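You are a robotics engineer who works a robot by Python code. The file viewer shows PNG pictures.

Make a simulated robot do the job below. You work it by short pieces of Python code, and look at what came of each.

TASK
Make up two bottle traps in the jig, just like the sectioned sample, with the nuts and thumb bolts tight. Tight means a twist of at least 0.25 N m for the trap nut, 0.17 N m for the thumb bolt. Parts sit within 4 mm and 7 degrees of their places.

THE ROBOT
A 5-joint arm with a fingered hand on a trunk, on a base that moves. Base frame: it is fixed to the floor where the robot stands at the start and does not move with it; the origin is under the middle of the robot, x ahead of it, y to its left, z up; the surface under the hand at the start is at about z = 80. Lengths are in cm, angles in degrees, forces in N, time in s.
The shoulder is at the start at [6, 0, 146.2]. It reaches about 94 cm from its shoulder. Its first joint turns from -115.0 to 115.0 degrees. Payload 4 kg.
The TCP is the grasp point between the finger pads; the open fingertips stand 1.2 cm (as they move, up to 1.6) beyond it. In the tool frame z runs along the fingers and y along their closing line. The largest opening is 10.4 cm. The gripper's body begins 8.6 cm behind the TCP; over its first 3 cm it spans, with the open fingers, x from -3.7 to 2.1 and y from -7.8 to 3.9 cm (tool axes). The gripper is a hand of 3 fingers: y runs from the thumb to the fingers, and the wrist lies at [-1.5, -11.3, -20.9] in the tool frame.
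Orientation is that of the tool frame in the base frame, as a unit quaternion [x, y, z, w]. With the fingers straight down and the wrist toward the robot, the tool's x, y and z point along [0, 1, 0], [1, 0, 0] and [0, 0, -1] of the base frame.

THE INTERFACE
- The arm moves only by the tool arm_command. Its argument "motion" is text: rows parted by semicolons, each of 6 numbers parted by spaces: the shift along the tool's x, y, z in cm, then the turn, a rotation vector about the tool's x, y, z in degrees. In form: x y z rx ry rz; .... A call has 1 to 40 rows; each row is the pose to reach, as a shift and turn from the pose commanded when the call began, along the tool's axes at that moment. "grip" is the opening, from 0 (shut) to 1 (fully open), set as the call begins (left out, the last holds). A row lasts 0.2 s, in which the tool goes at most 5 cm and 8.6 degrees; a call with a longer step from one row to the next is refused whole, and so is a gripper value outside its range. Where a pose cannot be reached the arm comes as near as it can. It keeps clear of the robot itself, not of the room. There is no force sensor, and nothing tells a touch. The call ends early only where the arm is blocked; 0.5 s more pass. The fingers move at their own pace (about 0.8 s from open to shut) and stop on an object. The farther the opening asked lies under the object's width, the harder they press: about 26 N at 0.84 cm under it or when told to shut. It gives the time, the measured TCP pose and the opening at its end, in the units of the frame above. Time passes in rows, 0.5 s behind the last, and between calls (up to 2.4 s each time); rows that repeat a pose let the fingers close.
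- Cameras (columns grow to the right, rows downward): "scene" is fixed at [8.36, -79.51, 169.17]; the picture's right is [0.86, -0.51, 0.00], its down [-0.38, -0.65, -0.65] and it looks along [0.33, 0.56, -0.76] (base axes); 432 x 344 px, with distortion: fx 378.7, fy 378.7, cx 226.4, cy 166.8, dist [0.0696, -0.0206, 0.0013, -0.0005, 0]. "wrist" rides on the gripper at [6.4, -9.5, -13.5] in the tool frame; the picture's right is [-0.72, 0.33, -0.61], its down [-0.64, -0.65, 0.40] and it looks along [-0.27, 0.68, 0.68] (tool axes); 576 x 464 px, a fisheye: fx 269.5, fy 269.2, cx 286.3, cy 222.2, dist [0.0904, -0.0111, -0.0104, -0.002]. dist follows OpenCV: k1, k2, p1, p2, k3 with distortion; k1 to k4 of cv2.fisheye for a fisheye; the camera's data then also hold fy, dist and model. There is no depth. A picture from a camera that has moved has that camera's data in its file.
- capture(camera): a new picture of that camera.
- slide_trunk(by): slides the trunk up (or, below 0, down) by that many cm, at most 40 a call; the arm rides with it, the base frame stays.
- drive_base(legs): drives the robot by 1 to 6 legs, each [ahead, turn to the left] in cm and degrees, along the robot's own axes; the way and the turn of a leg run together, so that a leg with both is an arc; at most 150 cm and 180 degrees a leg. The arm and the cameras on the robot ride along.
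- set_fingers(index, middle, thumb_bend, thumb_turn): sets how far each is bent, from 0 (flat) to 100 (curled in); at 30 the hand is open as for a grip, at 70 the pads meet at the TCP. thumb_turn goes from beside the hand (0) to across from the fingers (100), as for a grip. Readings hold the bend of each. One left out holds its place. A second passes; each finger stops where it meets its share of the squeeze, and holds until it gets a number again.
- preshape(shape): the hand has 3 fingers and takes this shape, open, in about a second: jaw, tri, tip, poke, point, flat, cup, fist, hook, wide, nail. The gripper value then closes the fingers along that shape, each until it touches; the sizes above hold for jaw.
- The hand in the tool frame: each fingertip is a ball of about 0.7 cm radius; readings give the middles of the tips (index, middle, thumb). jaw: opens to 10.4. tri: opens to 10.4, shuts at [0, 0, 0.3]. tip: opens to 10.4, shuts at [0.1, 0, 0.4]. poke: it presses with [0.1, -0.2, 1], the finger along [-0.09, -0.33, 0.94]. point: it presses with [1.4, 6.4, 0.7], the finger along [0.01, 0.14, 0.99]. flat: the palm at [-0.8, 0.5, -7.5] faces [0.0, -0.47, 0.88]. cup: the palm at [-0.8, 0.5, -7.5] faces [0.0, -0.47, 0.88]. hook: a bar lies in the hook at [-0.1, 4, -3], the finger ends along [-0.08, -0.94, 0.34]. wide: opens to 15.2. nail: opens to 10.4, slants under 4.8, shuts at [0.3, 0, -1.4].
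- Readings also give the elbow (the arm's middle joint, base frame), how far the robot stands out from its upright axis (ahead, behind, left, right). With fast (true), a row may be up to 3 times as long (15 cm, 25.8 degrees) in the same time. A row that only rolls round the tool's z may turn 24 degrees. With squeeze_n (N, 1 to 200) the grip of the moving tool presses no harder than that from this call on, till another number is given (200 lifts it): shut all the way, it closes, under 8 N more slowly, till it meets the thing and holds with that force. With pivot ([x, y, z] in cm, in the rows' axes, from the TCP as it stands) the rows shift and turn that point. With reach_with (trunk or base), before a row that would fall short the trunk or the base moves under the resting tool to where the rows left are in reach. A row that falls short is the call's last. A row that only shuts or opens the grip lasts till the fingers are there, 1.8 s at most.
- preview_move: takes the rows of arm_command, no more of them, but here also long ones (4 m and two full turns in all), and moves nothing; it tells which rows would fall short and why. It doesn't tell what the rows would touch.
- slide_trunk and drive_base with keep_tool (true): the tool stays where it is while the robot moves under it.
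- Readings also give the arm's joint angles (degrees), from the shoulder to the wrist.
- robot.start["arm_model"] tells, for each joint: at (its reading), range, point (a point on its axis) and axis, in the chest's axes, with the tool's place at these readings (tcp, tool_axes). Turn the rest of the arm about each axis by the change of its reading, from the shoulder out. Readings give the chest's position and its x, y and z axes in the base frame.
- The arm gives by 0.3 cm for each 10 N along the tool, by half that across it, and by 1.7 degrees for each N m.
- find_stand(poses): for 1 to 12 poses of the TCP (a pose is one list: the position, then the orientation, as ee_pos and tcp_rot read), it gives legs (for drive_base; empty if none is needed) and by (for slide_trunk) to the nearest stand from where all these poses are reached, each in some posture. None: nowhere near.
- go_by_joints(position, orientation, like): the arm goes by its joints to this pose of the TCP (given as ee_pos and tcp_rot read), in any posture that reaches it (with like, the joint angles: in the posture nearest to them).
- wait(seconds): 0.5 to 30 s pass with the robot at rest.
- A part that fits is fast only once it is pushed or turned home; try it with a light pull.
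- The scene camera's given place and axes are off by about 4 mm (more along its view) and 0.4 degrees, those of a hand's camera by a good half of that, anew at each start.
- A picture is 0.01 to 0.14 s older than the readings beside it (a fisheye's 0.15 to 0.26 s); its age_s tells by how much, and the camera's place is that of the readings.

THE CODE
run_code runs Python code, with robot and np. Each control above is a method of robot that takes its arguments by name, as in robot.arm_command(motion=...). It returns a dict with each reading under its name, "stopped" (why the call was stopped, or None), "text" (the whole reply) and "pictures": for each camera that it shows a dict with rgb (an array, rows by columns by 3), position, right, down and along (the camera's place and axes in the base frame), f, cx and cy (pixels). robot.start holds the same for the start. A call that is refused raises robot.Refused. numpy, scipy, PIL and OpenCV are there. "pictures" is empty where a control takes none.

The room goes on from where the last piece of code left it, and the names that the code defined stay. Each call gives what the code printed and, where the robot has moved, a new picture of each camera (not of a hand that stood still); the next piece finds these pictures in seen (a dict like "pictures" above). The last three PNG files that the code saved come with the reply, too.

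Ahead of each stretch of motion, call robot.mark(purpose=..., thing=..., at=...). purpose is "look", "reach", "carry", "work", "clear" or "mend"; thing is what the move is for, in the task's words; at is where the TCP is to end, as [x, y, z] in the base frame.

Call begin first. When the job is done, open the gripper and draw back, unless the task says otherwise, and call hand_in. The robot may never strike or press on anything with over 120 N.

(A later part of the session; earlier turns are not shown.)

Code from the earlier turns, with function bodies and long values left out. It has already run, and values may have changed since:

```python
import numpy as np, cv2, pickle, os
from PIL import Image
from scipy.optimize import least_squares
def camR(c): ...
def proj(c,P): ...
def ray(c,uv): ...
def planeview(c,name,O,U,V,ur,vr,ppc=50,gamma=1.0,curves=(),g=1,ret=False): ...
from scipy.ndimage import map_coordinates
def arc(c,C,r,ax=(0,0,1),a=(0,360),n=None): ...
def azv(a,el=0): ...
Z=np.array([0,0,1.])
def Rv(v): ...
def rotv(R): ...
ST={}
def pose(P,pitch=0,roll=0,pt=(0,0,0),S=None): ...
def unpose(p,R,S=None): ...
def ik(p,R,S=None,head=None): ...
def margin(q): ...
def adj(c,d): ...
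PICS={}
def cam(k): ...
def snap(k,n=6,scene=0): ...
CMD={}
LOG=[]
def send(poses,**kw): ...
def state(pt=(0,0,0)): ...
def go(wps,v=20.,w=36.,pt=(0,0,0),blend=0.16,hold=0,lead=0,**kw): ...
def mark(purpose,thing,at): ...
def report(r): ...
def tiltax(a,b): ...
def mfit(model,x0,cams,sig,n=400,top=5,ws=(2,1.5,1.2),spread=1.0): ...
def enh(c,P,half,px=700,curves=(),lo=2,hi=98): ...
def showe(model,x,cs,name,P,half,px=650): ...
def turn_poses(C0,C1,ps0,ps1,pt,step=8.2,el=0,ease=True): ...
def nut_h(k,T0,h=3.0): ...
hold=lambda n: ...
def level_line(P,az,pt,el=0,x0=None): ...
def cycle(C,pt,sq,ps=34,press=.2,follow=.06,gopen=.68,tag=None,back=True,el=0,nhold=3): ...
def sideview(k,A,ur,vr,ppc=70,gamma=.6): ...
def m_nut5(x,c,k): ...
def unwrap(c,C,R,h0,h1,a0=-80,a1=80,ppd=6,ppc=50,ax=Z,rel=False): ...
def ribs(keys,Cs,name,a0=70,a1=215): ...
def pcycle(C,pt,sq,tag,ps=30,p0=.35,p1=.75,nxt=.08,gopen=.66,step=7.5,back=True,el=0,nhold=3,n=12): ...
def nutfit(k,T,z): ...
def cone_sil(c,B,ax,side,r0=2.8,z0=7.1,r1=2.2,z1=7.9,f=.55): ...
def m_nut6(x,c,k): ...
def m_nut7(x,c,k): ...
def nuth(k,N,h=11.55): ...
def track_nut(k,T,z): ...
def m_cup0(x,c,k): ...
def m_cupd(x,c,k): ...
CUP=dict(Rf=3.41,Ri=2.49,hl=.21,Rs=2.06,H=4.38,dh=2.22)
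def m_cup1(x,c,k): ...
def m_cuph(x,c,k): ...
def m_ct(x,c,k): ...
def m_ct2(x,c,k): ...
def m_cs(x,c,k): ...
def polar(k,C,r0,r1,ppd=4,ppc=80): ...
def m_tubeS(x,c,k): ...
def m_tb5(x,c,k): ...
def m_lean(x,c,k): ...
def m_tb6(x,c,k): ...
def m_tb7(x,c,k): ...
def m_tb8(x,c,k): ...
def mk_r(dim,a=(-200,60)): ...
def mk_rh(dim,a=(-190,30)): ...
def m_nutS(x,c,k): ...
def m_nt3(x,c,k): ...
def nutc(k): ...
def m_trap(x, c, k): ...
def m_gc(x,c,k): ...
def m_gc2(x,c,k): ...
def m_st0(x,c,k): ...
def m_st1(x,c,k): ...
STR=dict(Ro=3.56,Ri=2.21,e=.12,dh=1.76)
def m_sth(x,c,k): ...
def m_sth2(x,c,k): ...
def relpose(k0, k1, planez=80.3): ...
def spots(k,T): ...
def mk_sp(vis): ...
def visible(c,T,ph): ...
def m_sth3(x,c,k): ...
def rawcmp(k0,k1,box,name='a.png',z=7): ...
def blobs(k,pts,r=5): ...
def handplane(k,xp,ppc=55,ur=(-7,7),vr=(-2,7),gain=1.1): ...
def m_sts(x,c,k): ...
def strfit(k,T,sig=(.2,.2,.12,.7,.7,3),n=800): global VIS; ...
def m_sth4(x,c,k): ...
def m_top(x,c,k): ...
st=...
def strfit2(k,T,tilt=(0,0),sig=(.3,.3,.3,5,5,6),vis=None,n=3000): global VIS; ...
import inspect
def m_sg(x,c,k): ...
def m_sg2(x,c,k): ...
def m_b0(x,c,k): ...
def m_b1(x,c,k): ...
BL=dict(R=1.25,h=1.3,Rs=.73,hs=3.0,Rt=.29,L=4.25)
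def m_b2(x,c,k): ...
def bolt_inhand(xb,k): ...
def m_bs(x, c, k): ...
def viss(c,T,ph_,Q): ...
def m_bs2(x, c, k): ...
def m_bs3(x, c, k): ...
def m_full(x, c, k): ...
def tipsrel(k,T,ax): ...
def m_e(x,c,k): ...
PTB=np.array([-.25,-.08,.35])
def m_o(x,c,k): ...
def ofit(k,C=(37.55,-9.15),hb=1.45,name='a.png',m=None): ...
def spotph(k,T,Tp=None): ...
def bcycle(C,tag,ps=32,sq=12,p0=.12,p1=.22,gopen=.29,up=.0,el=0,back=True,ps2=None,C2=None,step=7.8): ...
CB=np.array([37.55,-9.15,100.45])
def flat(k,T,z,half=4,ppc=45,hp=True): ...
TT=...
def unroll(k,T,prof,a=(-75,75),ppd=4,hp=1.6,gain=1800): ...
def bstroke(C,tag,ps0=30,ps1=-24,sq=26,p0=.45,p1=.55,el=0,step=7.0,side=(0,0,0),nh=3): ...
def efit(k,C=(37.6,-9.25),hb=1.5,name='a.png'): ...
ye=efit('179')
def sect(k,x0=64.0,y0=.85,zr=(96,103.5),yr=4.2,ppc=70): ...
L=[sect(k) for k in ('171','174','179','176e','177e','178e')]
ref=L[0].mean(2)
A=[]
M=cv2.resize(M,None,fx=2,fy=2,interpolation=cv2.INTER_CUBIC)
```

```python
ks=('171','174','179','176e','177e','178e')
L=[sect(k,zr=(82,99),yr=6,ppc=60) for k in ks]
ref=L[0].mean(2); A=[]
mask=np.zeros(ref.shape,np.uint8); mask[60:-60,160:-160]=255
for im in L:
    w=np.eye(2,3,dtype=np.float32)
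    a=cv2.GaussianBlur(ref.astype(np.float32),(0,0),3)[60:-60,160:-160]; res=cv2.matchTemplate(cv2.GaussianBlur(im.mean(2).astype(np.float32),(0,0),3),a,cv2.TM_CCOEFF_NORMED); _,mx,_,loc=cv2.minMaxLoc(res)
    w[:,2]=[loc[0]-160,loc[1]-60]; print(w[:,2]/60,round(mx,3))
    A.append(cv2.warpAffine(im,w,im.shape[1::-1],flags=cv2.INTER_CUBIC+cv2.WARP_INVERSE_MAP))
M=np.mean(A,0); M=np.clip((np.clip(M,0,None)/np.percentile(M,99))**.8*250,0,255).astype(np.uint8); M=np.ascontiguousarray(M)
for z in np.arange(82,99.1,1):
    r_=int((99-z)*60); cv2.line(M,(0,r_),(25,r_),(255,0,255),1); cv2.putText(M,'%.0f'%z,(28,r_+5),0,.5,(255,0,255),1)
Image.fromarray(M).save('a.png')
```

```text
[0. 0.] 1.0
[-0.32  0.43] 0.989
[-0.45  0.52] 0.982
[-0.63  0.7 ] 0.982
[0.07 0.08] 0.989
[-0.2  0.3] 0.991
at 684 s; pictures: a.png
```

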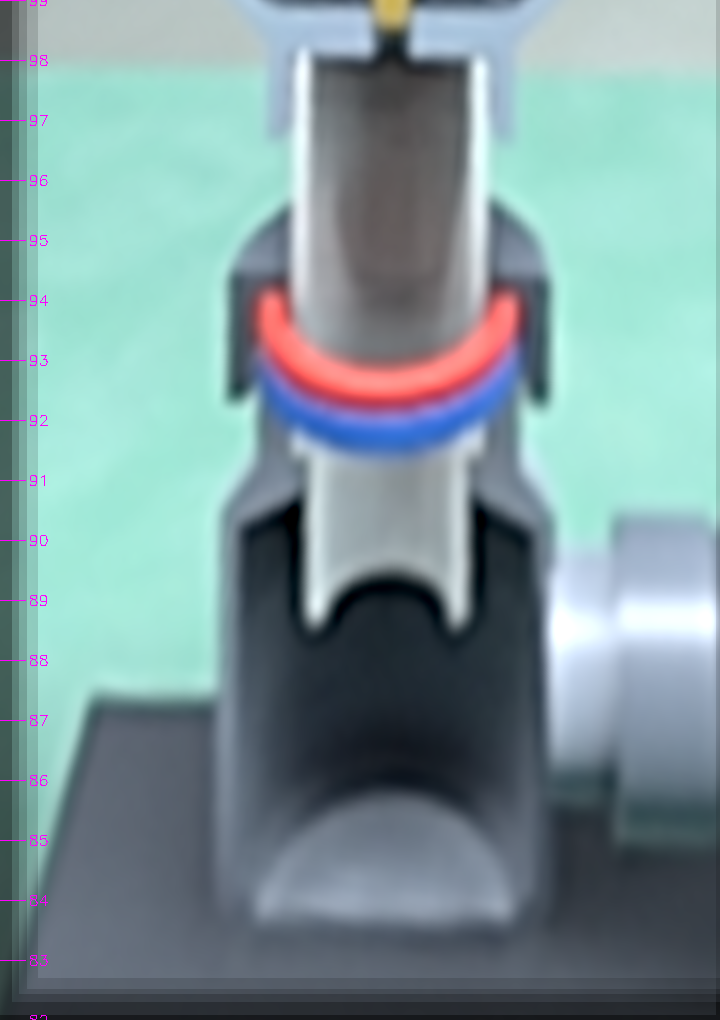

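```python
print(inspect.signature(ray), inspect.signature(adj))
def relrot(k0,k1,verbose=True):
    c0,c1=cam(k0),cam(k1); g0=c0['f32'].mean(2); g1=c1['f32'].mean(2)
    u8=lambda g:np.clip(g/np.percentile(g,90)*180,0,255).astype(np.uint8)
    m=np.zeros(g0.shape,np.uint8); cv2.circle(m,(286,222),290,255,-1)
    cv2.fillPoly(m,[np.array([[205,350],[205,240],[270,205],[360,148],[470,165],[576,190],[576,464],[440,464],[400,340],[330,350]])],0)
    p0=cv2.goodFeaturesToTrack(u8(g0),200,.02,8,mask=m)[:,0]
    d=ray(c0,p0); t=(80.3-c0['position'][2])/np.minimum(d[:,2],-1e-3); P=c0['position']+d*t[:,None]
    ont=(P[:,0]>22)&(P[:,0]<92)&(np.abs(P[:,1])<70); tf=np.minimum((0-c0['position'][2])/np.minimum(d[:,2],-1e-3),450)
    P[~ont]=(c0['position']+d*tf[:,None])[~ont]
    pg=proj(c1,P).astype(np.float32)
    p1,stt,err=cv2.calcOpticalFlowPyrLK(u8(g0),u8(g1),p0.astype(np.float32),pg.copy(),winSize=(13,13),maxLevel=1,flags=cv2.OPTFLOW_USE_INITIAL_FLOW)
    ok=(stt[:,0]==1)&(err[:,0]<8)&(np.linalg.norm(p1-pg,axis=1)<10)
    f=lambda d:np.r_[(proj(dict(c1,position=c1['position']+d[:3],**dict(zip(('right','down','along'),camR(c1)@Rv(d[3:]).T))),P[ok])-p1[ok]).ravel()/.2,d[:3]/.3]
    S=least_squares(f,np.zeros(6),loss='cauchy'); d=S.x
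    dr=rotv(PICS[k1]['st']['R']@PICS[k0]['st']['R'].T)
    if verbose: print(k0,k1,'n',ok.sum(),'unseen shift',d[:3],'unseen turn',d[3:],'read turn',dr,'true turn',dr+d[3:],'res',round(np.median(np.abs(S.fun))*.2,2))
    return dr+d[3:]
for k in ('174','176e','177e','178e','179'): relrot('171',k)
for k in ('173','175','176','177','178'): relrot('172',k)
```

```text
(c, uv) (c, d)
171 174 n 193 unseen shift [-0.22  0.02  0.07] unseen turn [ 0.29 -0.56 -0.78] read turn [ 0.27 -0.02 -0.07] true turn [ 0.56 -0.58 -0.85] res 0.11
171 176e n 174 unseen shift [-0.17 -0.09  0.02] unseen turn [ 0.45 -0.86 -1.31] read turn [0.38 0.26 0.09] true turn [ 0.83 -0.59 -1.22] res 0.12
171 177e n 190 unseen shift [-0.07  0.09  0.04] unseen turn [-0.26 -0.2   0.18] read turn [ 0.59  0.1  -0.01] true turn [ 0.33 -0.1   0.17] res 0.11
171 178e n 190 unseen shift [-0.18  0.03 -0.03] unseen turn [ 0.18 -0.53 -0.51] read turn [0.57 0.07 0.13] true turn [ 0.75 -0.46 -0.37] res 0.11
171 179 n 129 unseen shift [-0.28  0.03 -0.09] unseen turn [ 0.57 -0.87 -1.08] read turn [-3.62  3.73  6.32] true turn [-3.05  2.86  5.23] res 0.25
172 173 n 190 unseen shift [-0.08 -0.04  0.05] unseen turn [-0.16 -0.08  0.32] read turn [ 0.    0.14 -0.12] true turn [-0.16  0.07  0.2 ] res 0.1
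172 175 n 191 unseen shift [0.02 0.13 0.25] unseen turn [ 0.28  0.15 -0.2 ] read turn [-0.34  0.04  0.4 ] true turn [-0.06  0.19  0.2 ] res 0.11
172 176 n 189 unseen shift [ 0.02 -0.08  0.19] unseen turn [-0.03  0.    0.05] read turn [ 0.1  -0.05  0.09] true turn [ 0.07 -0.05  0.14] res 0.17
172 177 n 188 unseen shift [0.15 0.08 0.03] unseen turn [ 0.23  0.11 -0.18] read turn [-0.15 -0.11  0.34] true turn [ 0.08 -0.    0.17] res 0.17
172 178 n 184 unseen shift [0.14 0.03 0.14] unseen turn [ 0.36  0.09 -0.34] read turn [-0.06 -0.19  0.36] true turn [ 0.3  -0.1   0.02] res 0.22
at 684 s; pictures: none, as the robot has not moved
```

```python
seenw=set()
for c_,s_ in LOG:
    if s_['shape']!='jaw':
        key=(s_['shape'],round(s_['gripper_width']))
        if key not in seenw: seenw.add(key); print('%.0f'%s_['t'],s_['shape'],s_['gripper_width'],s_['bend'],s_['fingertips'])
print([k for k in PICS if PICS[k]['st']['shape']=='tip' and not k.startswith('s')])
k=[k for k in PICS if PICS[k]['st']['shape']=='tip' and not k.startswith('s') and 's'+k in PICS][3]
st=PICS[k]['st']; Image.fromarray(np.hstack([enh(cam(k),st['p']+2*Z,8,700)[1],enh(cam('s'+k),st['p']+2*Z,8,700)[1]])).save('a.png')
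```

```text
95 tip 6.4 [45.0, 93.0, 45.0, 100.0] [[0.06, 3.95, 0.45], [-0.82, -0.44, -4.64], [-0.01, -3.97, 0.27]]
97 tip 4.58 [53.0, 93.0, 51.0, 100.0] [[0.03, 2.91, 0.46], [-0.82, -0.44, -4.64], [0.01, -3.07, 0.25]]
98 tip 3.56 [56.0, 96.0, 55.0, 100.0] [[-0.06, 2.56, 0.4], [-0.87, -0.32, -5.23], [-0.03, -2.87, 0.25]]
102 tip 3.36 [56.0, 97.0, 56.0, 100.0] [[-0.06, 2.56, 0.4], [-0.88, -0.3, -5.34], [-0.03, -2.87, 0.25]]
124 tip 6.54 [45.0, 93.0, 44.0, 100.0] [[-0.01, 3.73, 0.39], [-0.85, -0.29, -4.68], [-0.03, -4.07, 0.25]]
553 tip 8.5 [36.0, 93.0, 37.0, 98.0] [[0.06, 5.13, 0.38], [-0.92, -0.33, -4.74], [0.04, -5.03, 0.26]]
566 tip 8.93 [35.0, 93.0, 36.0, 98.0] [[-0.09, 5.17, 0.42], [-0.89, -0.41, -4.84], [-0.03, -5.33, 0.32]]
616 fingers 7.05 [38.0, 39.0, 47.0, 99.0] [[0.5, 4.78, 0.39], [-1.08, 4.8, 0.38], [0.23, -3.71, 0.34]]
619 fingers 6.29 [37.0, 38.0, 48.0, 99.0] [[0.61, 5.01, 0.38], [-1.08, 4.8, 0.38], [0.15, -2.79, 0.25]]
632 fingers 9.3 [31.0, 28.0, 36.0, 98.0] [[0.63, 5.8, 0.28], [-1.02, 6.21, 0.46], [-0.15, -5.0, 0.36]]
Traceback (most recent call last):
  File "code248", line 6, in <module>
    print([k for k in PICS if PICS[k]['st']['shape']=='tip' and not k.startswith('s')])
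                              ~~~~~~~^^^^^^
KeyError: 'st'
at 684 s; pictures: none, as the robot has not moved
```

```python
PTT=np.array([0,-.13,.33])
for ps in (35,40,45,50):
    for sg in (1,-1):
        C=np.array([37.6,-9.15,100.0]); a0=unpose(*pose(C,0,0,PTT))[0]; v=level_line(C,a0+sg*ps,PTT); P_,R_=pose(C,*v,PTT); print(sg*ps,v,round(margin(ik(P_,R_)),1),'tilt',np.round(np.degrees(np.arcsin(R_[2,0])),1))
S0=state(PTB); U=np.array([37.6,-9.2,102.0])
mark('work','thumb bolt (right trap)',U)
W=[pose(S0[:3]+.7*Z,*S0[3:],PTB)]*2+turn_poses(S0[:3]+.9*Z,U,-24,40,PTB,step=12)
r=send(W,grip=.23,fast=True)
r=robot.preshape(shape='tip'); report(r)
snap('180',12,scene=16)
yo=ofit('180',(37.6,-9.2),1.52); print(spotph('180',yo))
```

```text
35 [ -7.14 -39.05] 10.3 tilt -26.0
-35 [-7.76 40.55] 10.9 tilt 27.2
40 [ -9.9  -45.16] 10.4 tilt -31.2
-40 [-11.01  47.28] 11.6 tilt 33.1
45 [-13.52 -51.63] 10.9 tilt -37.2
-45 [-15.48  54.65] 13.1 tilt 40.3
50 [-18.41 -58.7 ] 12.1 tilt -44.7
-50 [-22.11  63.2 ] 13.2 tilt 50.0
t 686.7 stop=None p [ 37.71  -8.72 102.18] off [0.18 0.08 0.01] rot [0.15 0.23 0.25] w 2.25 bend [61.0, 61.0, 61.0, 100.0] tips [[0.57, 1.93, 0.47], [-1.15, 1.89, 0.35], [-0.05, -1.95, 0.28]]
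t 687.6 stop=None p [ 37.68  -8.69 102.17] off [0.15 0.11 0.  ] rot [0.21 0.32 0.23] w 10.28 bend [30.0, 91.0, 31.0, 97.0] tips [[-0.07, 5.77, 0.18], [-0.97, -0.46, -4.43], [0.01, -5.81, 0.16]]
fit [37.751, -9.166, 99.278, 0.659, -0.713, 1.545, 0.008, -0.074, -0.116, -0.167] sd [0.04, 0.02, 0.04, 0.24, 0.25, 0.04, 0.06, 0.03, 0.05, 0.07] med px [[0.21, 0.87, 0.2, 0.11, 0.11], [0.31, 0.15, 0.41, 0.13]]
  index height 2.78 radius 5.87
  middle height 7.15 radius 2.07
  thumb height 2.73 radius 5.73
(8, 0.29)
at 688 s; pictures: scene, wrist, a.png
```

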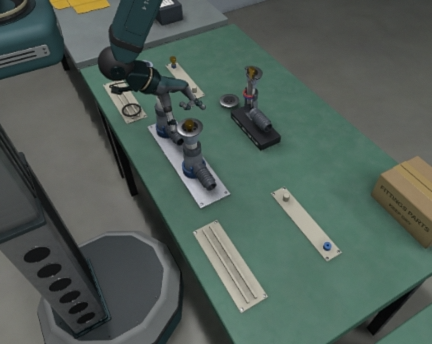

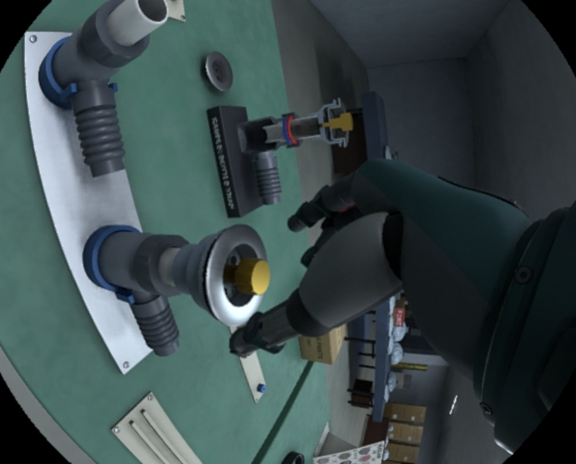

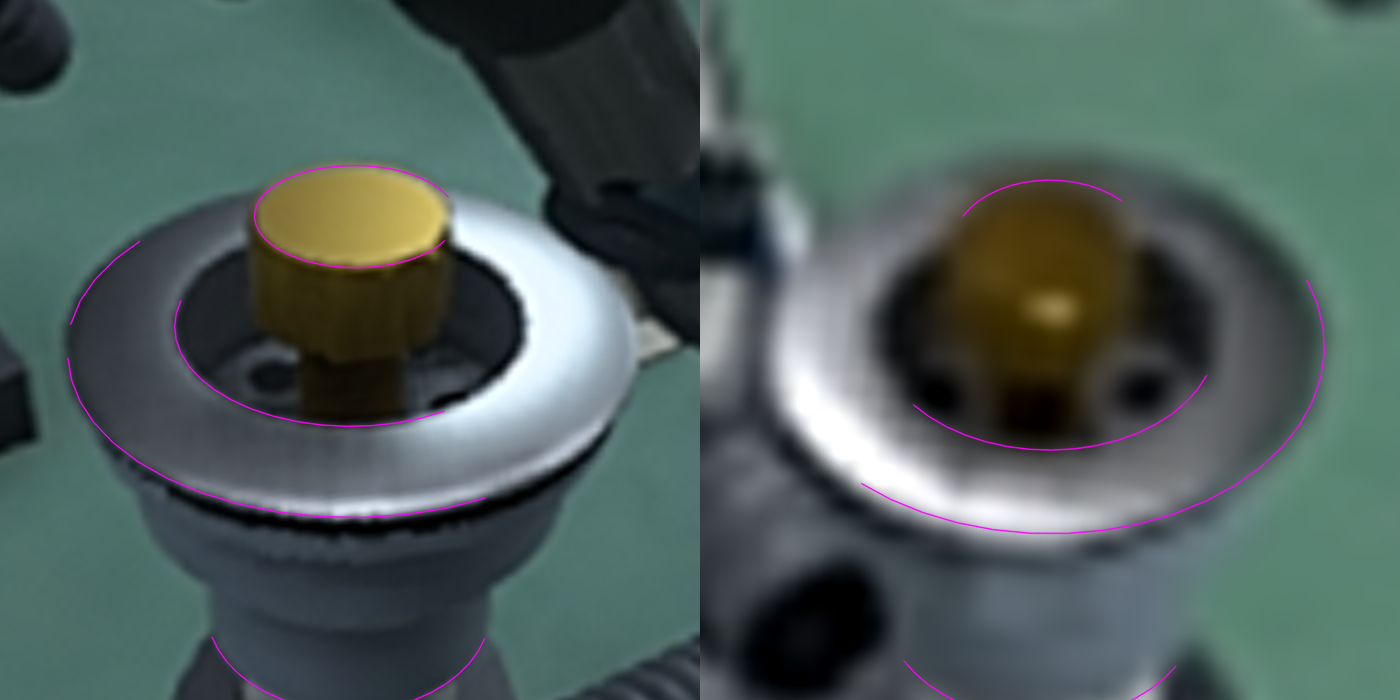

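```python
off=ST['p']-CMD['p']; CT=np.array([yo[0]-off[0]*.6,yo[1]-off[1]*.6-.04,100.3]); print(CT)
a0=unpose(*pose(CT,0,0,PTT))[0]; v=level_line(CT,a0+40,PTT)
r=go([(CT,*v)],v=4,pt=PTT,grip=.31,lead=2)
snap('181',12,scene=16)
yo=ofit('181',(37.7,-9.2),1.54); print(spotph('181',yo))
ax=tiltax(yo[3],yo[4]); Bt=yo[:3]+ax*(yo[5]-.55)+[yo[6],yo[7],0]; print('head in hand',ST['R'].T@(Bt-ST['p']))
```

```text
[ 37.66  -9.27 100.3 ]
t 690.8 stop=None p [ 37.88  -9.09 100.52] off [ 0.16 -0.02 -0.06] rot [-0.02  0.    0.28] w 3.32 bend [58.0, 93.0, 58.0, 100.0] tips [[0.04, 2.31, 0.29], [-0.94, -0.37, -4.66], [-0.02, -2.41, 0.32]]
fit [37.498, -9.23, 99.227, 0.476, -0.429, 1.523, -0.013, -0.074, 0.119, -0.068] sd [0.04, 0.02, 0.04, 0.23, 0.24, 0.04, 0.06, 0.03, 0.05, 0.06] med px [[0.19, 0.14, 0.17, 0.42, 0.12], [0.16, 0.16, 0.49, 0.2]]
  index height 1.04 radius 2.71
  middle height 5.75 radius 1.66
  thumb height 1.02 radius 2.02
(2, 0.34)
head in hand [ 0.11 -0.44  0.31]
at 691 s; pictures: scene, wrist, a.png
```

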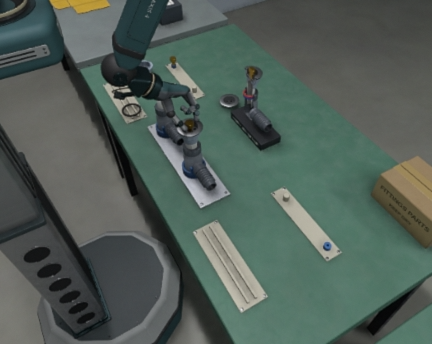

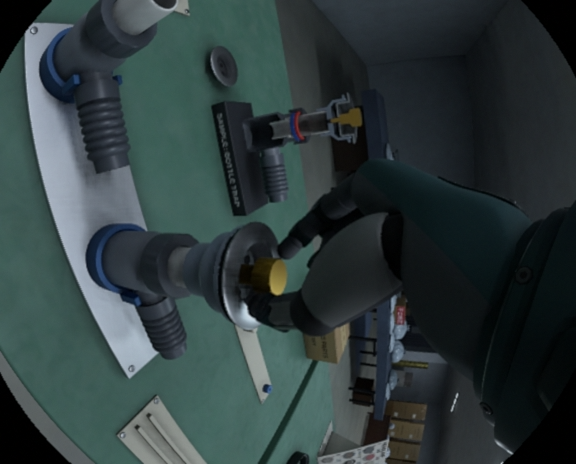

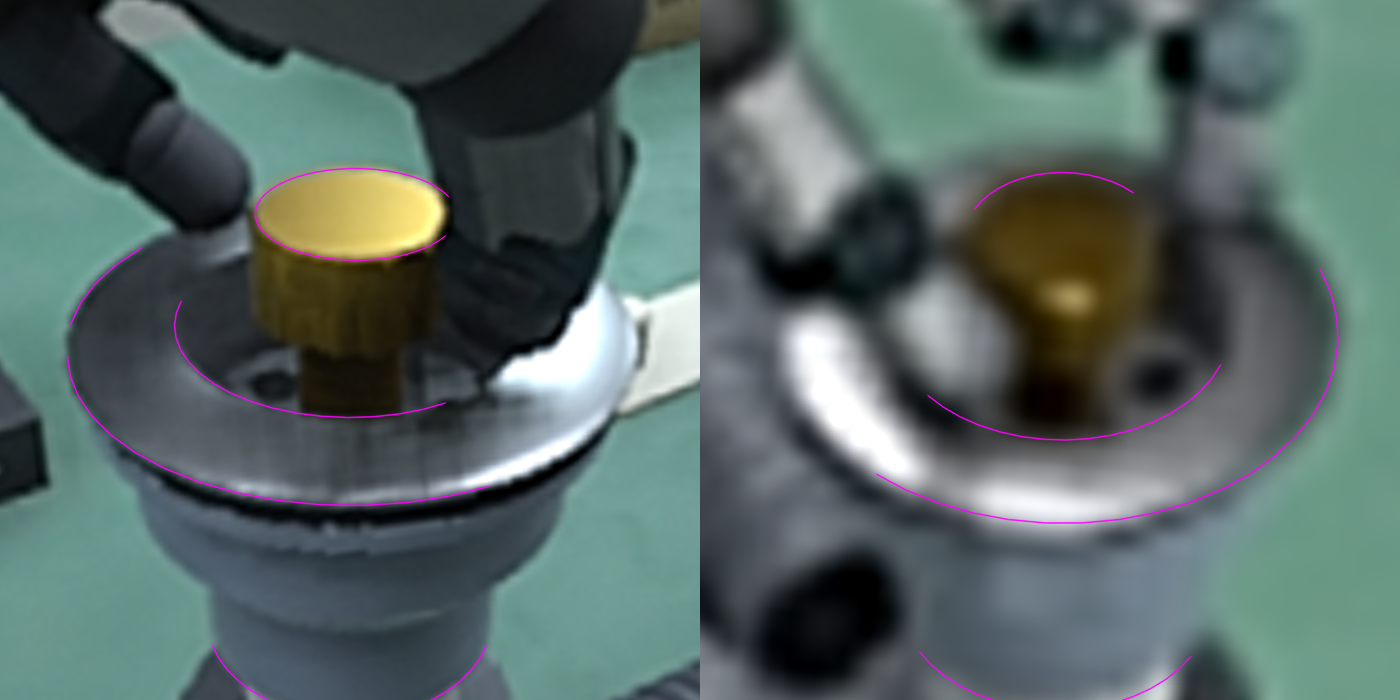

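```python
Rr=ST['R']; d=.1*Rr[:,0]-.25*Rr[:,1]; d[2]=0; CT=CT+d; print(CT)
def tstroke(C,tag,ps0=40,ps1=-40,sq=26,p0=.6,p1=.65,step=7.5,side=(0,0,0),nh=3):
    C=np.array(C,float); v0=state(PTT)[3:]; sd=np.array(side,float)
    W=turn_poses(C-p0*Z+sd,C-p1*Z+sd,ps0,ps1,PTT,step=step)
    r=send([pose(C,*v0,PTT)]*nh+[pose(C-p0*.6*Z+sd*.5,*v0,PTT),pose(C-p0*Z+sd,*v0,PTT)]+W,grip=0,squeeze_n=sq)
    snap(tag,8,scene=10)
tstroke(CT,'182',40,-10,nh=4)
def m_t(x,c,k):
    T=np.array(x[:3]); ax=tiltax(x[3],x[4]); Tp=T+x[5]*ax+[x[6],x[7],0]; R=BL['R']; D=STR
    if c['model']=='radial':
        o=np.array([x[8],x[9],0]); Tp=Tp+o; T=T+o
        return [arc(c,Tp,R,ax,(-70,60)),arc(c,T-.12*ax,3.56,ax,(-75,60)),arc(c,T,2.18,ax,(-70,50)),arc(c,T-5*ax,CUP['Rs'],ax,(-60,60))]
    return [arc(c,Tp-.05*ax,R-.03,ax,(-240,-20)),arc(c,T-.12*ax,3.55,ax,(-135,-90)),arc(c,T-.2*ax,3.55,ax,(-80,40)),arc(c,T,D['Ri'],ax,(-120,-20))]
ye=ofit('182',(37.55,-9.25),1.5,m=m_t); print(spotph('182',ye))
```

```text
[ 37.4   -9.28 100.3 ]
t 694.3 stop=None p [ 37.52  -9.42 100.13] off [ 0.03 -0.04  0.15] rot [-0.04  0.38  0.42] w 1.81 bend [63.0, 100.0, 63.0, 100.0] tips [[0.25, 1.65, 0.35], [-0.84, -0.19, -5.92], [0.05, -1.53, 0.22]]
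fit [37.919, -8.941, 99.262, 0.067, -0.387, 1.488, -0.015, 0.064, 0.041, -0.159] sd [0.03, 0.02, 0.05, 0.53, 0.64, 0.06, 0.04, 0.04, 0.05, 0.07] med px [[0.22, 0.13, 0.24, 0.22], [0.21, 0.11, 0.57, 0.07]]
  index height 0.55 radius 1.56
  middle height 6.67 radius 2.10
  thumb height 0.66 radius 1.74
(11, 0.67)
at 694 s; pictures: scene, wrist, a.png
```

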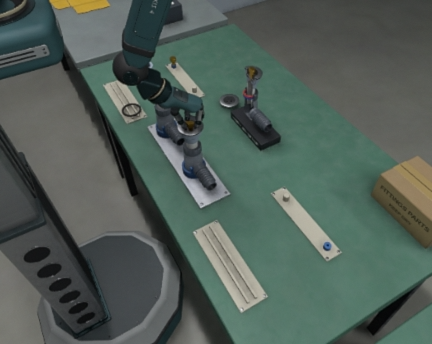

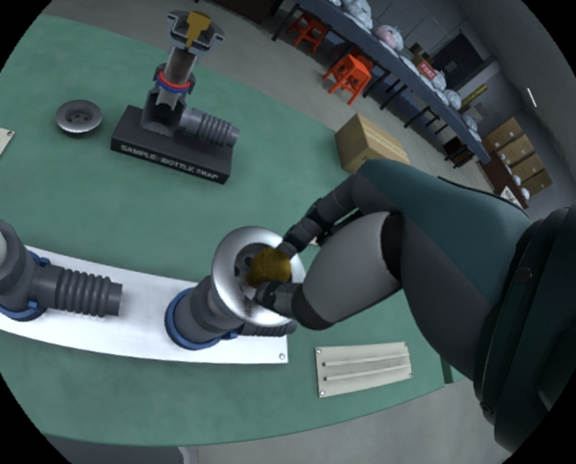

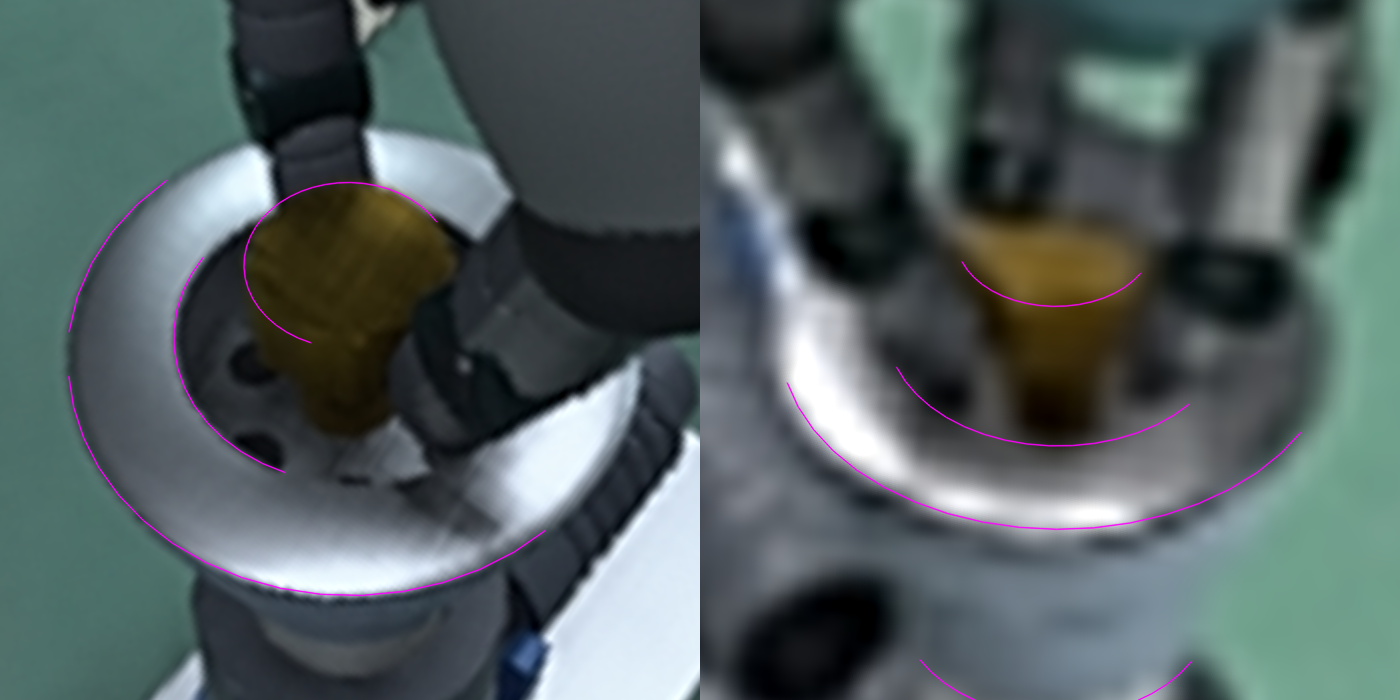

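```python
def floorview(k,T,half=2.4,ppc=70):
    c=cam(k); u=np.arange(-half,half,1/ppc); X,Y=np.meshgrid(u,u); z=T[2]-STR['dh']
    P=np.stack([T[0]-Y.ravel(),T[1]-X.ravel(),np.full(X.size,z)],1); uv=proj(c,P).astype(np.float32).reshape(X.shape+(2,))
    f=c['f32']; f=f+.8*(f-cv2.GaussianBlur(f,(0,0),1.0)); im=cv2.remap(f,uv[...,0],uv[...,1],cv2.INTER_CUBIC); im=np.ascontiguousarray(np.clip((np.clip(im,0,None)/110)**.7*255,0,255).astype(np.uint8))
    o=half*ppc
    for a in range(0,360,10):
        d=azv(a); p=lambda r_:(int(o-d[1]*r_*ppc),int(o-d[0]*r_*ppc))
        cv2.line(im,p(1.45),p(1.53) if a%30 else p(1.7),(255,0,255),1)
        if a%30==0: cv2.putText(im,str(a),(p(2.1)[0]-12,p(2.1)[1]+4),0,.4,(255,255,0),1)
    cv2.putText(im,k,(5,20),0,.7,(255,255,255),2); return im
TT.update({'179':[37.492,-9.695,99.21],'180':[37.751,-9.166,99.278],'181':[37.498,-9.23,99.227],'182':list(ye[:3])})
for k in ('171','176e','177e','178e'):
    cs=[cam(k)]; yy=mfit(m_e,np.r_[37.6,-9.3,99.25,0,0,1.5,0,0,0,0],cs,sig=[.3,.3,.03,.5,.5,.1,.1,.1,.1,.1],n=1000,top=5); TT[k]=list(yy[:3])
ks=['170','171','174','175','176e','177e','178e','178','179','180','181','182']
ims=[floorview(k,TT[k]) for k in ks]
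Image.fromarray(np.vstack([np.hstack(ims[i:i+4]) for i in (0,4,8)])).save('a.png')
```

```text
fit [37.257, -9.276, 99.25, -0.092, -0.014, 1.474, 0.03, 0.001, 0.0, 0.0] sd [0.02, 0.02, 0.03, 0.43, 0.47, 0.08, 0.04, 0.05, 0.1, 0.1] med px [[0.19, 0.43, 0.42, 0.14]]
fit [37.916, -9.331, 99.251, 0.032, -0.153, 1.469, -0.093, -0.018, 0.0, 0.0] sd [0.02, 0.02, 0.03, 0.46, 0.47, 0.07, 0.04, 0.04, 0.1, 0.1] med px [[0.2, 0.77, 0.5, 0.07]]
fit [37.311, -9.103, 99.251, -0.224, -0.153, 1.451, -0.022, -0.06, 0.0, 0.0] sd [0.02, 0.02, 0.03, 0.44, 0.48, 0.08, 0.04, 0.05, 0.1, 0.1] med px [[0.62, 0.71, 0.49, 0.1]]
fit [37.634, -9.107, 99.25, -0.05, -0.04, 1.488, 0.038, 0.014, 0.0, 0.0] sd [0.02, 0.02, 0.03, 0.46, 0.46, 0.07, 0.04, 0.04, 0.1, 0.1] med px [[0.2, 0.69, 0.47, 0.17]]
at 694 s; pictures: a.png
```

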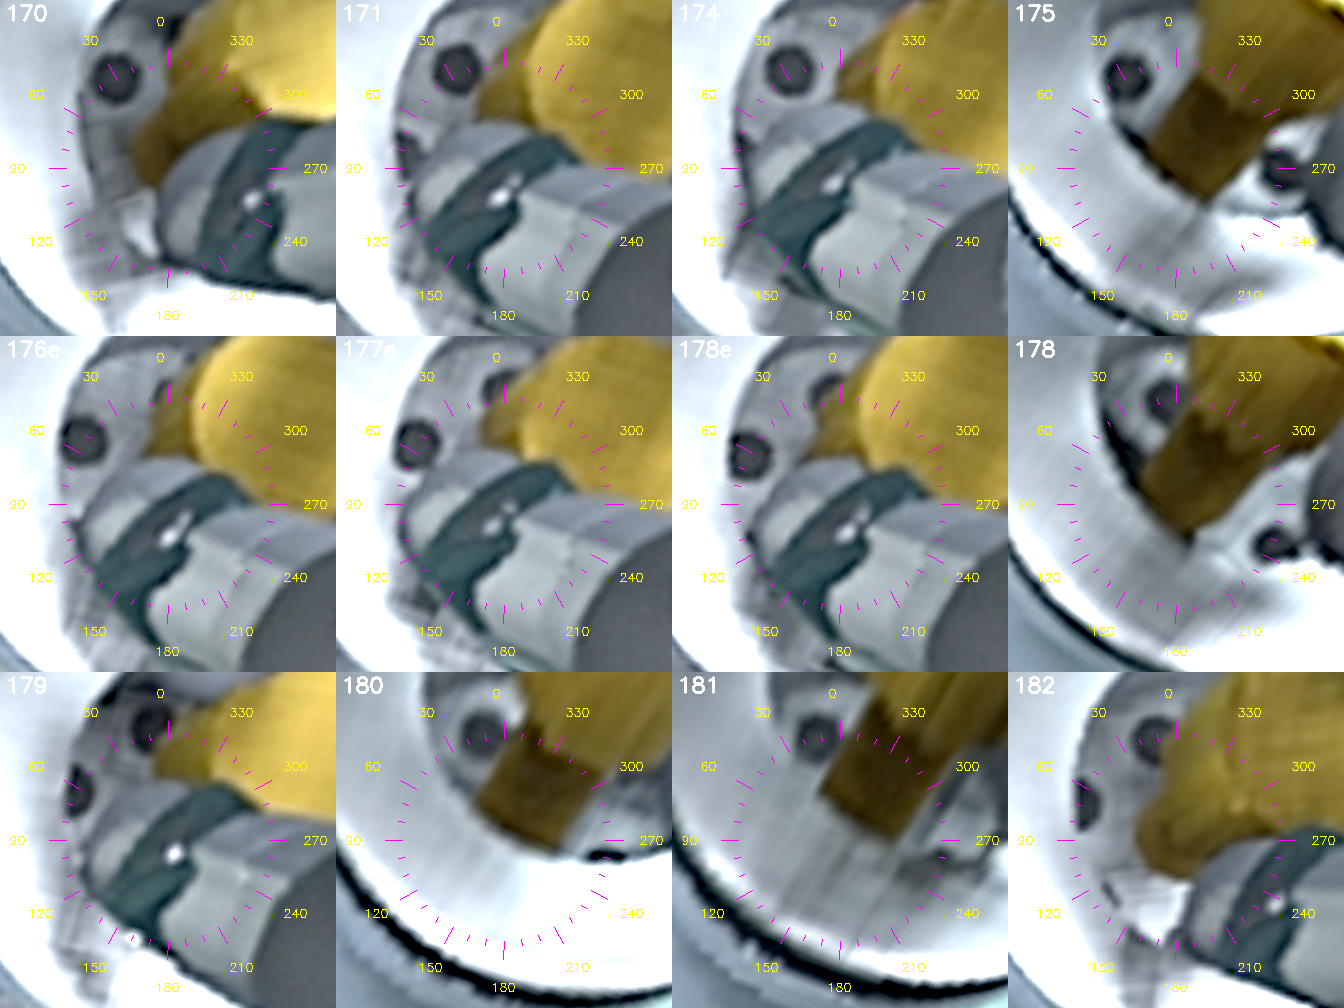

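```python
def tback(C,tag,ps0=-40,ps1=40,gopen=.25,up=.15):
    C=np.array(C,float); S0=state(PTT); U=np.r_[S0[:2],C[2]+up]
    r=send([pose(U,*S0[3:],PTT)]*2+turn_poses(U,C,ps0,ps1,PTT,step=15),grip=gopen,fast=True)
    snap(tag,10,scene=12)
def phase(k,T,guess=None):
    # darkest ring position of the spots that the hand camera sees
    c=cam(k); T=np.array(T[:3]); F=T-STR['dh']*Z; g=np.log(c['f32'].mean(2)); A=np.arange(-20,75,1.)
    def val(P): uv=proj(c,P); return map_coordinates(g,[uv[:,1],uv[:,0]],order=1)
    sc=[]
    for a in A:
        P=F+1.49*azv(a); ring=np.array([P+.52*azv(b) for b in range(0,360,30)]); core=np.array([P]+[P+.17*azv(b) for b in range(0,360,60)])
        sc.append(np.median(val(ring))-np.max(val(core)))
    i=int(np.argmax(sc)); return int(A[i])%60,round(float(sc[i]),2)
def inh(k,yo,h=.5):
    st=PICS[k]['st']; Bt=yo[:3]+tiltax(yo[3],yo[4])*(yo[5]-h)+[yo[6],yo[7],0]; return st['R'].T@(Bt-st['p'])
print([(k,phase(k,TT[k])) for k in ks])
CT=np.array([37.56,-9.12,100.4])
tback(CT,'183',-10,40)
yo=ofit('183',(37.65,-9.15),1.5); print(phase('183',yo),'in hand',inh('183',yo),'scene xy',yo[:2]+yo[8:])
```

```text
code253:7: RuntimeWarning: divide by zero encountered in log
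  c=cam(k); T=np.array(T[:3]); F=T-STR['dh']*Z; g=np.log(c['f32'].mean(2)); A=np.arange(-20,75,1.)
[('170', (27, 1.0)), ('171', (25, 1.1)), ('174', (28, 1.01)), ('175', (28, 1.37)), ('176e', (56, 1.09)), ('177e', (56, 1.05)), ('178e', (2, 1.25)), ('178', (5, 0.85)), ('179', (57, 0.56)), ('180', (11, 0.98)), ('181', (14, 0.94)), ('182', (16, 0.71))]
t 696.3 stop=None p [ 37.85  -8.94 100.57] off [ 0.23 -0.02 -0.11] rot [-0.04  0.14  0.23] w 2.69 bend [60.0, 98.0, 59.0, 100.0] tips [[0.13, 1.96, 0.34], [-0.88, -0.34, -5.47], [0.01, -2.13, 0.29]]
fit [37.801, -9.214, 99.314, -0.393, 0.34, 1.584, 0.093, -0.156, -0.104, -0.139] sd [0.04, 0.02, 0.04, 0.26, 0.34, 0.04, 0.06, 0.03, 0.05, 0.06] med px [[0.13, 0.21, 0.22, 0.21, 0.32], [0.17, 0.14, 0.27, 0.12]]
  index height 0.89 radius 2.11
  middle height 6.43 radius 2.23
  thumb height 1.02 radius 1.98
(8, 0.87) in hand [-0.26 -0.12  0.36] scene xy [37.7  -9.35]
at 696 s; pictures: scene, wrist, a.png
```

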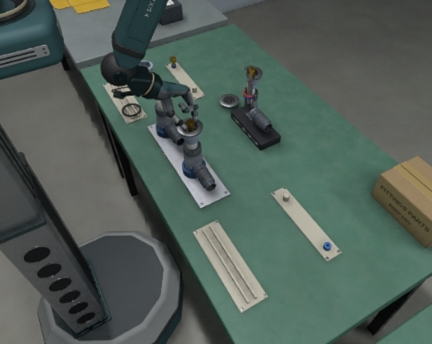

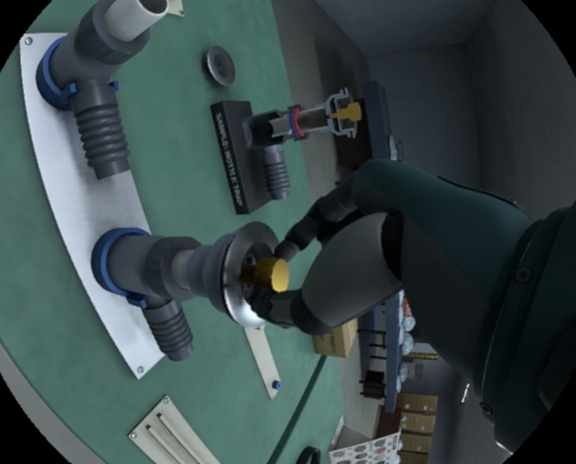

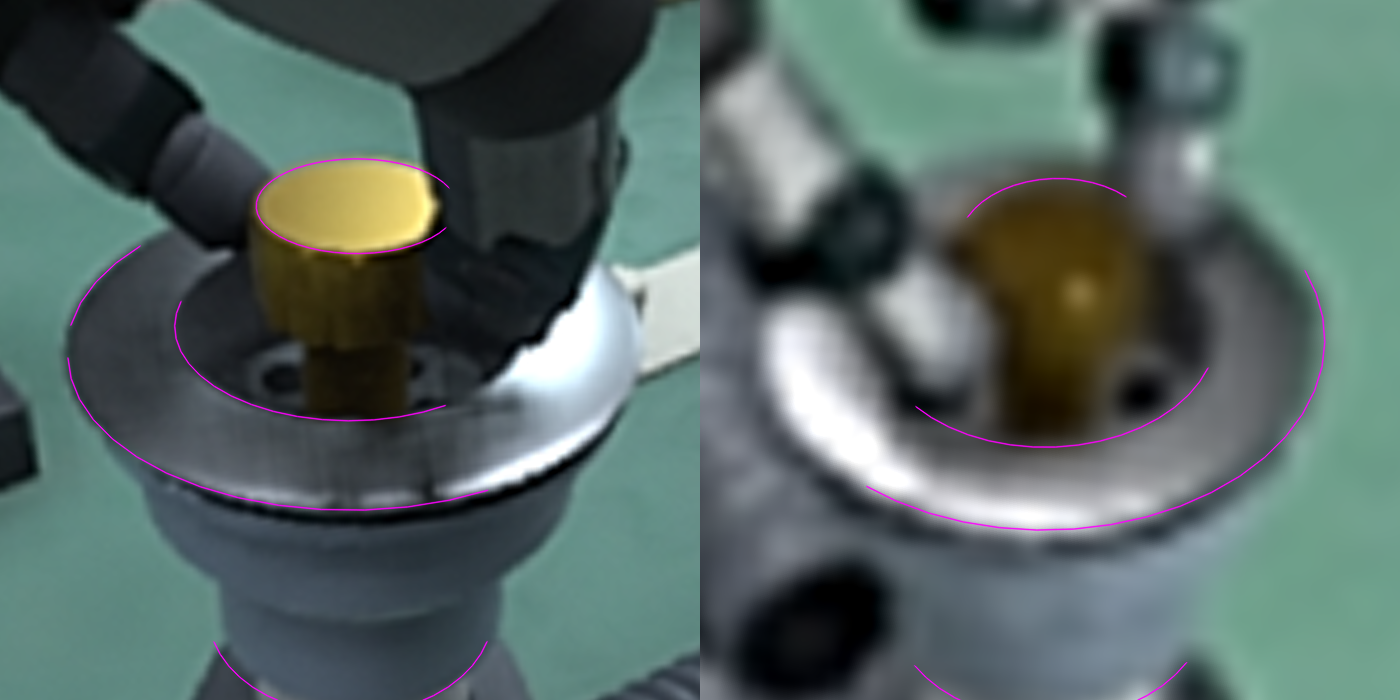

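```python
Rr=ST['R']; d=-.2*Rr[:,0]; d[2]=0; C1=CT+d; v0=state(PTT)[3:]
r=send([pose(C1,*v0,PTT)]*5+[pose(C1+.25*Z,*v0,PTT),pose(C1+.5*Z,*v0,PTT)],grip=0,squeeze_n=10)
snap('184',10,scene=12)
cs=[cam('184'),cam('s184')]
yo=mfit(m_o,np.r_[37.7,-9.15,99.45,0,0,1.75,0,0,0,-.15],cs,sig=[.3,.3,.3,1,1,.3,.15,.15,.1,.1],n=4000,top=10)
showe(m_o,yo,cs,'a.png',yo[:3]-.5*Z,4.5,px=700); print(inh('184',yo))
Image.fromarray(np.hstack([enh(cam('s'+k),[37.6,-9.1,96],7,600)[1] for k in ('183','184')])).save('b.png')
```

```text
t 698.1 stop=None p [ 37.83  -8.98 100.85] off [ 0.15  0.1  -0.33] rot [-0.01  0.22  0.22] w 2.09 bend [63.0, 99.0, 61.0, 100.0] tips [[0.08, 1.58, 0.44], [-0.83, -0.32, -5.65], [-0.01, -1.93, 0.29]]
fit [37.944, -9.191, 99.551, 0.551, 0.388, 1.567, 0.041, -0.164, -0.128, -0.128] sd [0.04, 0.02, 0.04, 0.25, 0.26, 0.05, 0.07, 0.04, 0.06, 0.06] med px [[0.43, 0.17, 0.24, 0.12, 0.1], [0.23, 0.28, 0.27, 0.23]]
[-0.23  0.03  0.41]
at 698 s; pictures: scene, wrist, a.png, b.png
```

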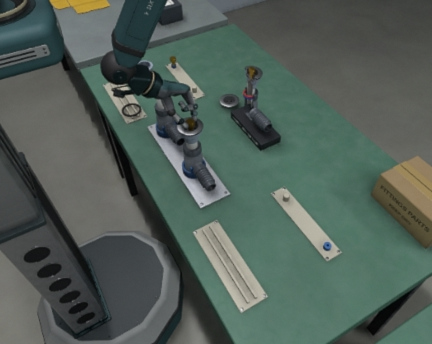

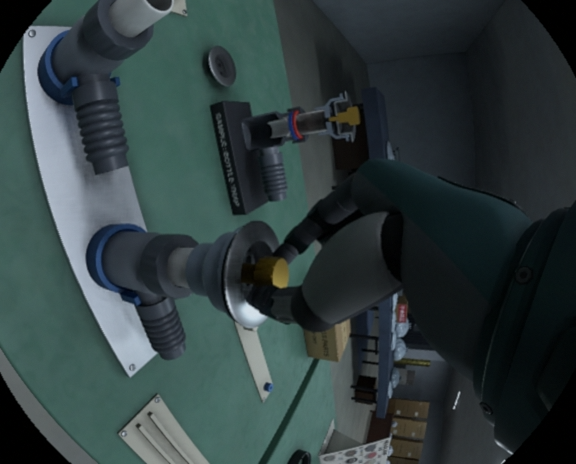

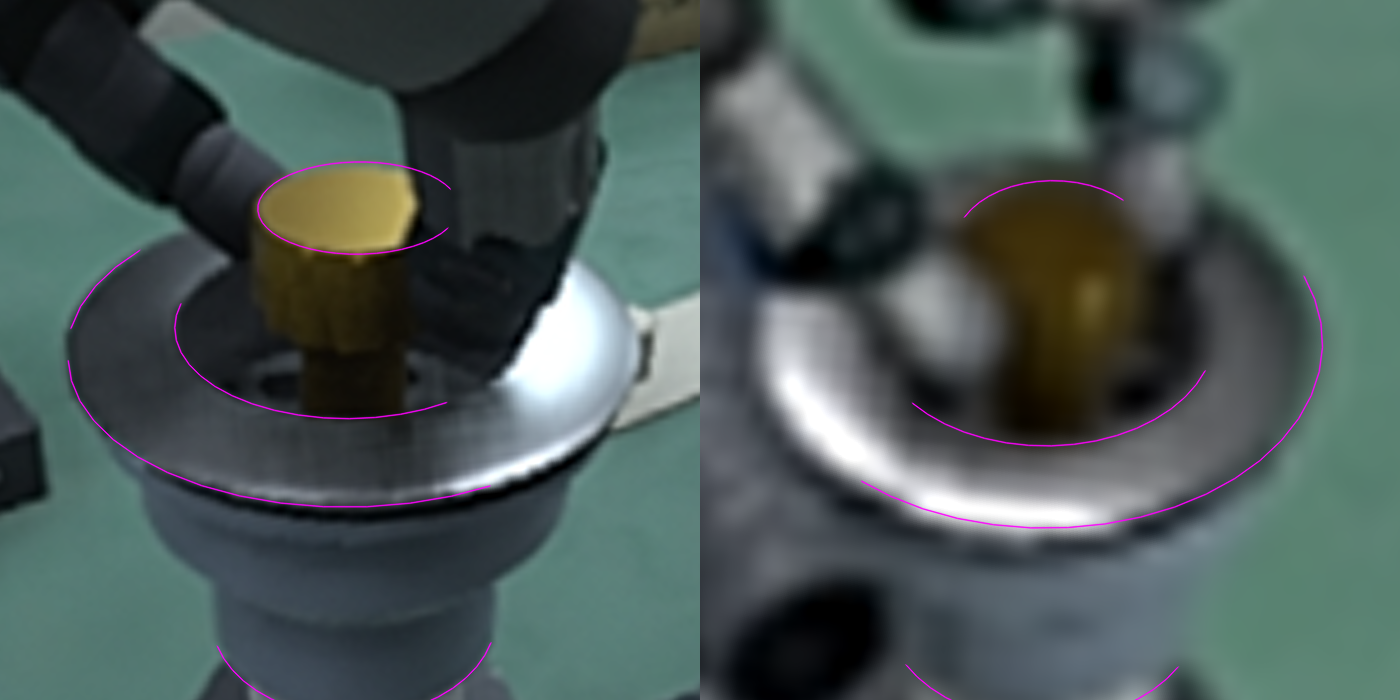

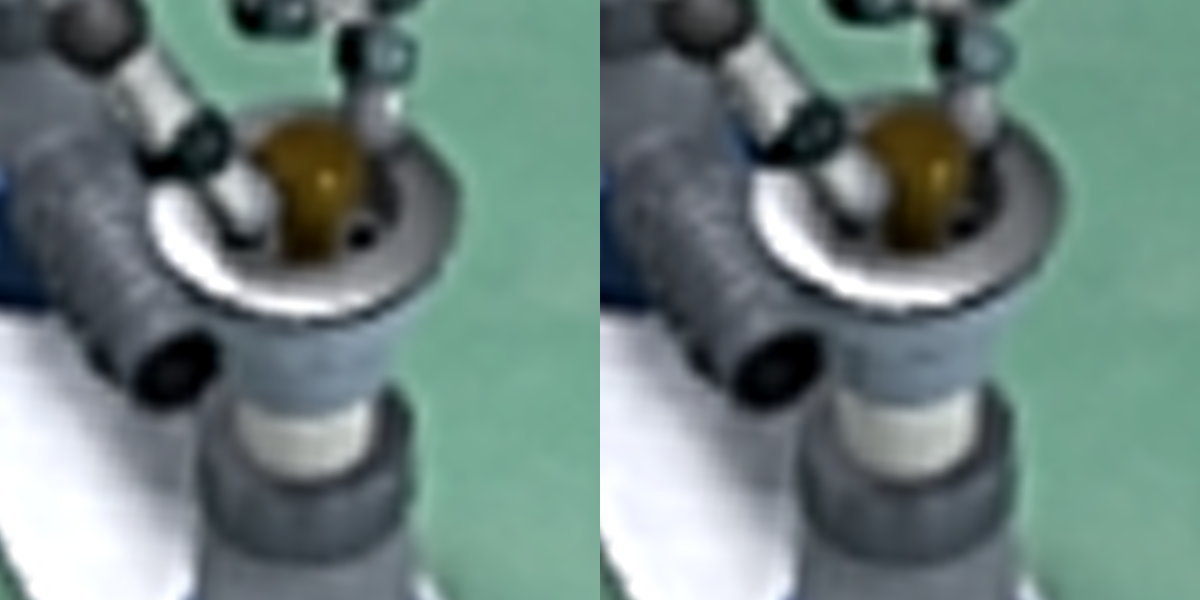

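```python
C2=np.array([37.6,-9.2,100.4])
W=turn_poses(C1-.55*Z,np.r_[37.58,-9.15,99.8],40,-40,PTT,step=7.8)
r=send([pose(C1+.1*Z,*v0,PTT),pose(C1-.3*Z,*v0,PTT),pose(C1-.55*Z,*v0,PTT)]+W,grip=0,squeeze_n=22)
snap('185e',6,scene=6)
CT=np.array([37.6,-9.22,100.4])
tback(CT,'185')
yo=ofit('185',(37.65,-9.15),1.5); print(phase('185',yo),'in hand',inh('185',yo),'scene xy',yo[:2]+yo[8:])
Image.fromarray(np.hstack([enh(cam(k),[37.6,-9.2,99.5],4.5,600)[1] for k in ('185e','s185e')])).save('b.png')
```

```text
t 702.1 stop=None p [ 37.67  -9.37 100.07] off [ 0.18 -0.02 -0.01] rot [ 0.06  0.05 -0.01] w 1.79 bend [63.0, 100.0, 62.0, 99.0] tips [[0.38, 1.51, 0.4], [-0.77, -0.19, -5.92], [0.44, -1.71, 0.29]]
t 704.5 stop=None p [ 37.89  -9.06 100.66] off [ 0.23 -0.05 -0.02] rot [-0.   -0.08  0.06] w 2.49 bend [62.0, 95.0, 61.0, 100.0] tips [[0.06, 1.73, 0.41], [-0.84, -0.38, -5.0], [0.16, -1.85, 0.24]]
fit [37.8, -9.664, 99.285, -0.073, -0.346, 1.518, -0.018, -0.138, 0.06, 0.057] sd [0.04, 0.02, 0.04, 0.27, 0.26, 0.04, 0.06, 0.04, 0.05, 0.06] med px [[0.22, 0.28, 0.2, 0.33, 0.24], [0.27, 0.2, 0.12, 0.38]]
  index height 0.99 radius 2.07
  middle height 6.07 radius 2.44
  thumb height 1.09 radius 1.64
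(8, 0.92) in hand [-0.38 -0.37  0.65] scene xy [37.86 -9.61]
at 704 s; pictures: scene, wrist, a.png, b.png
```

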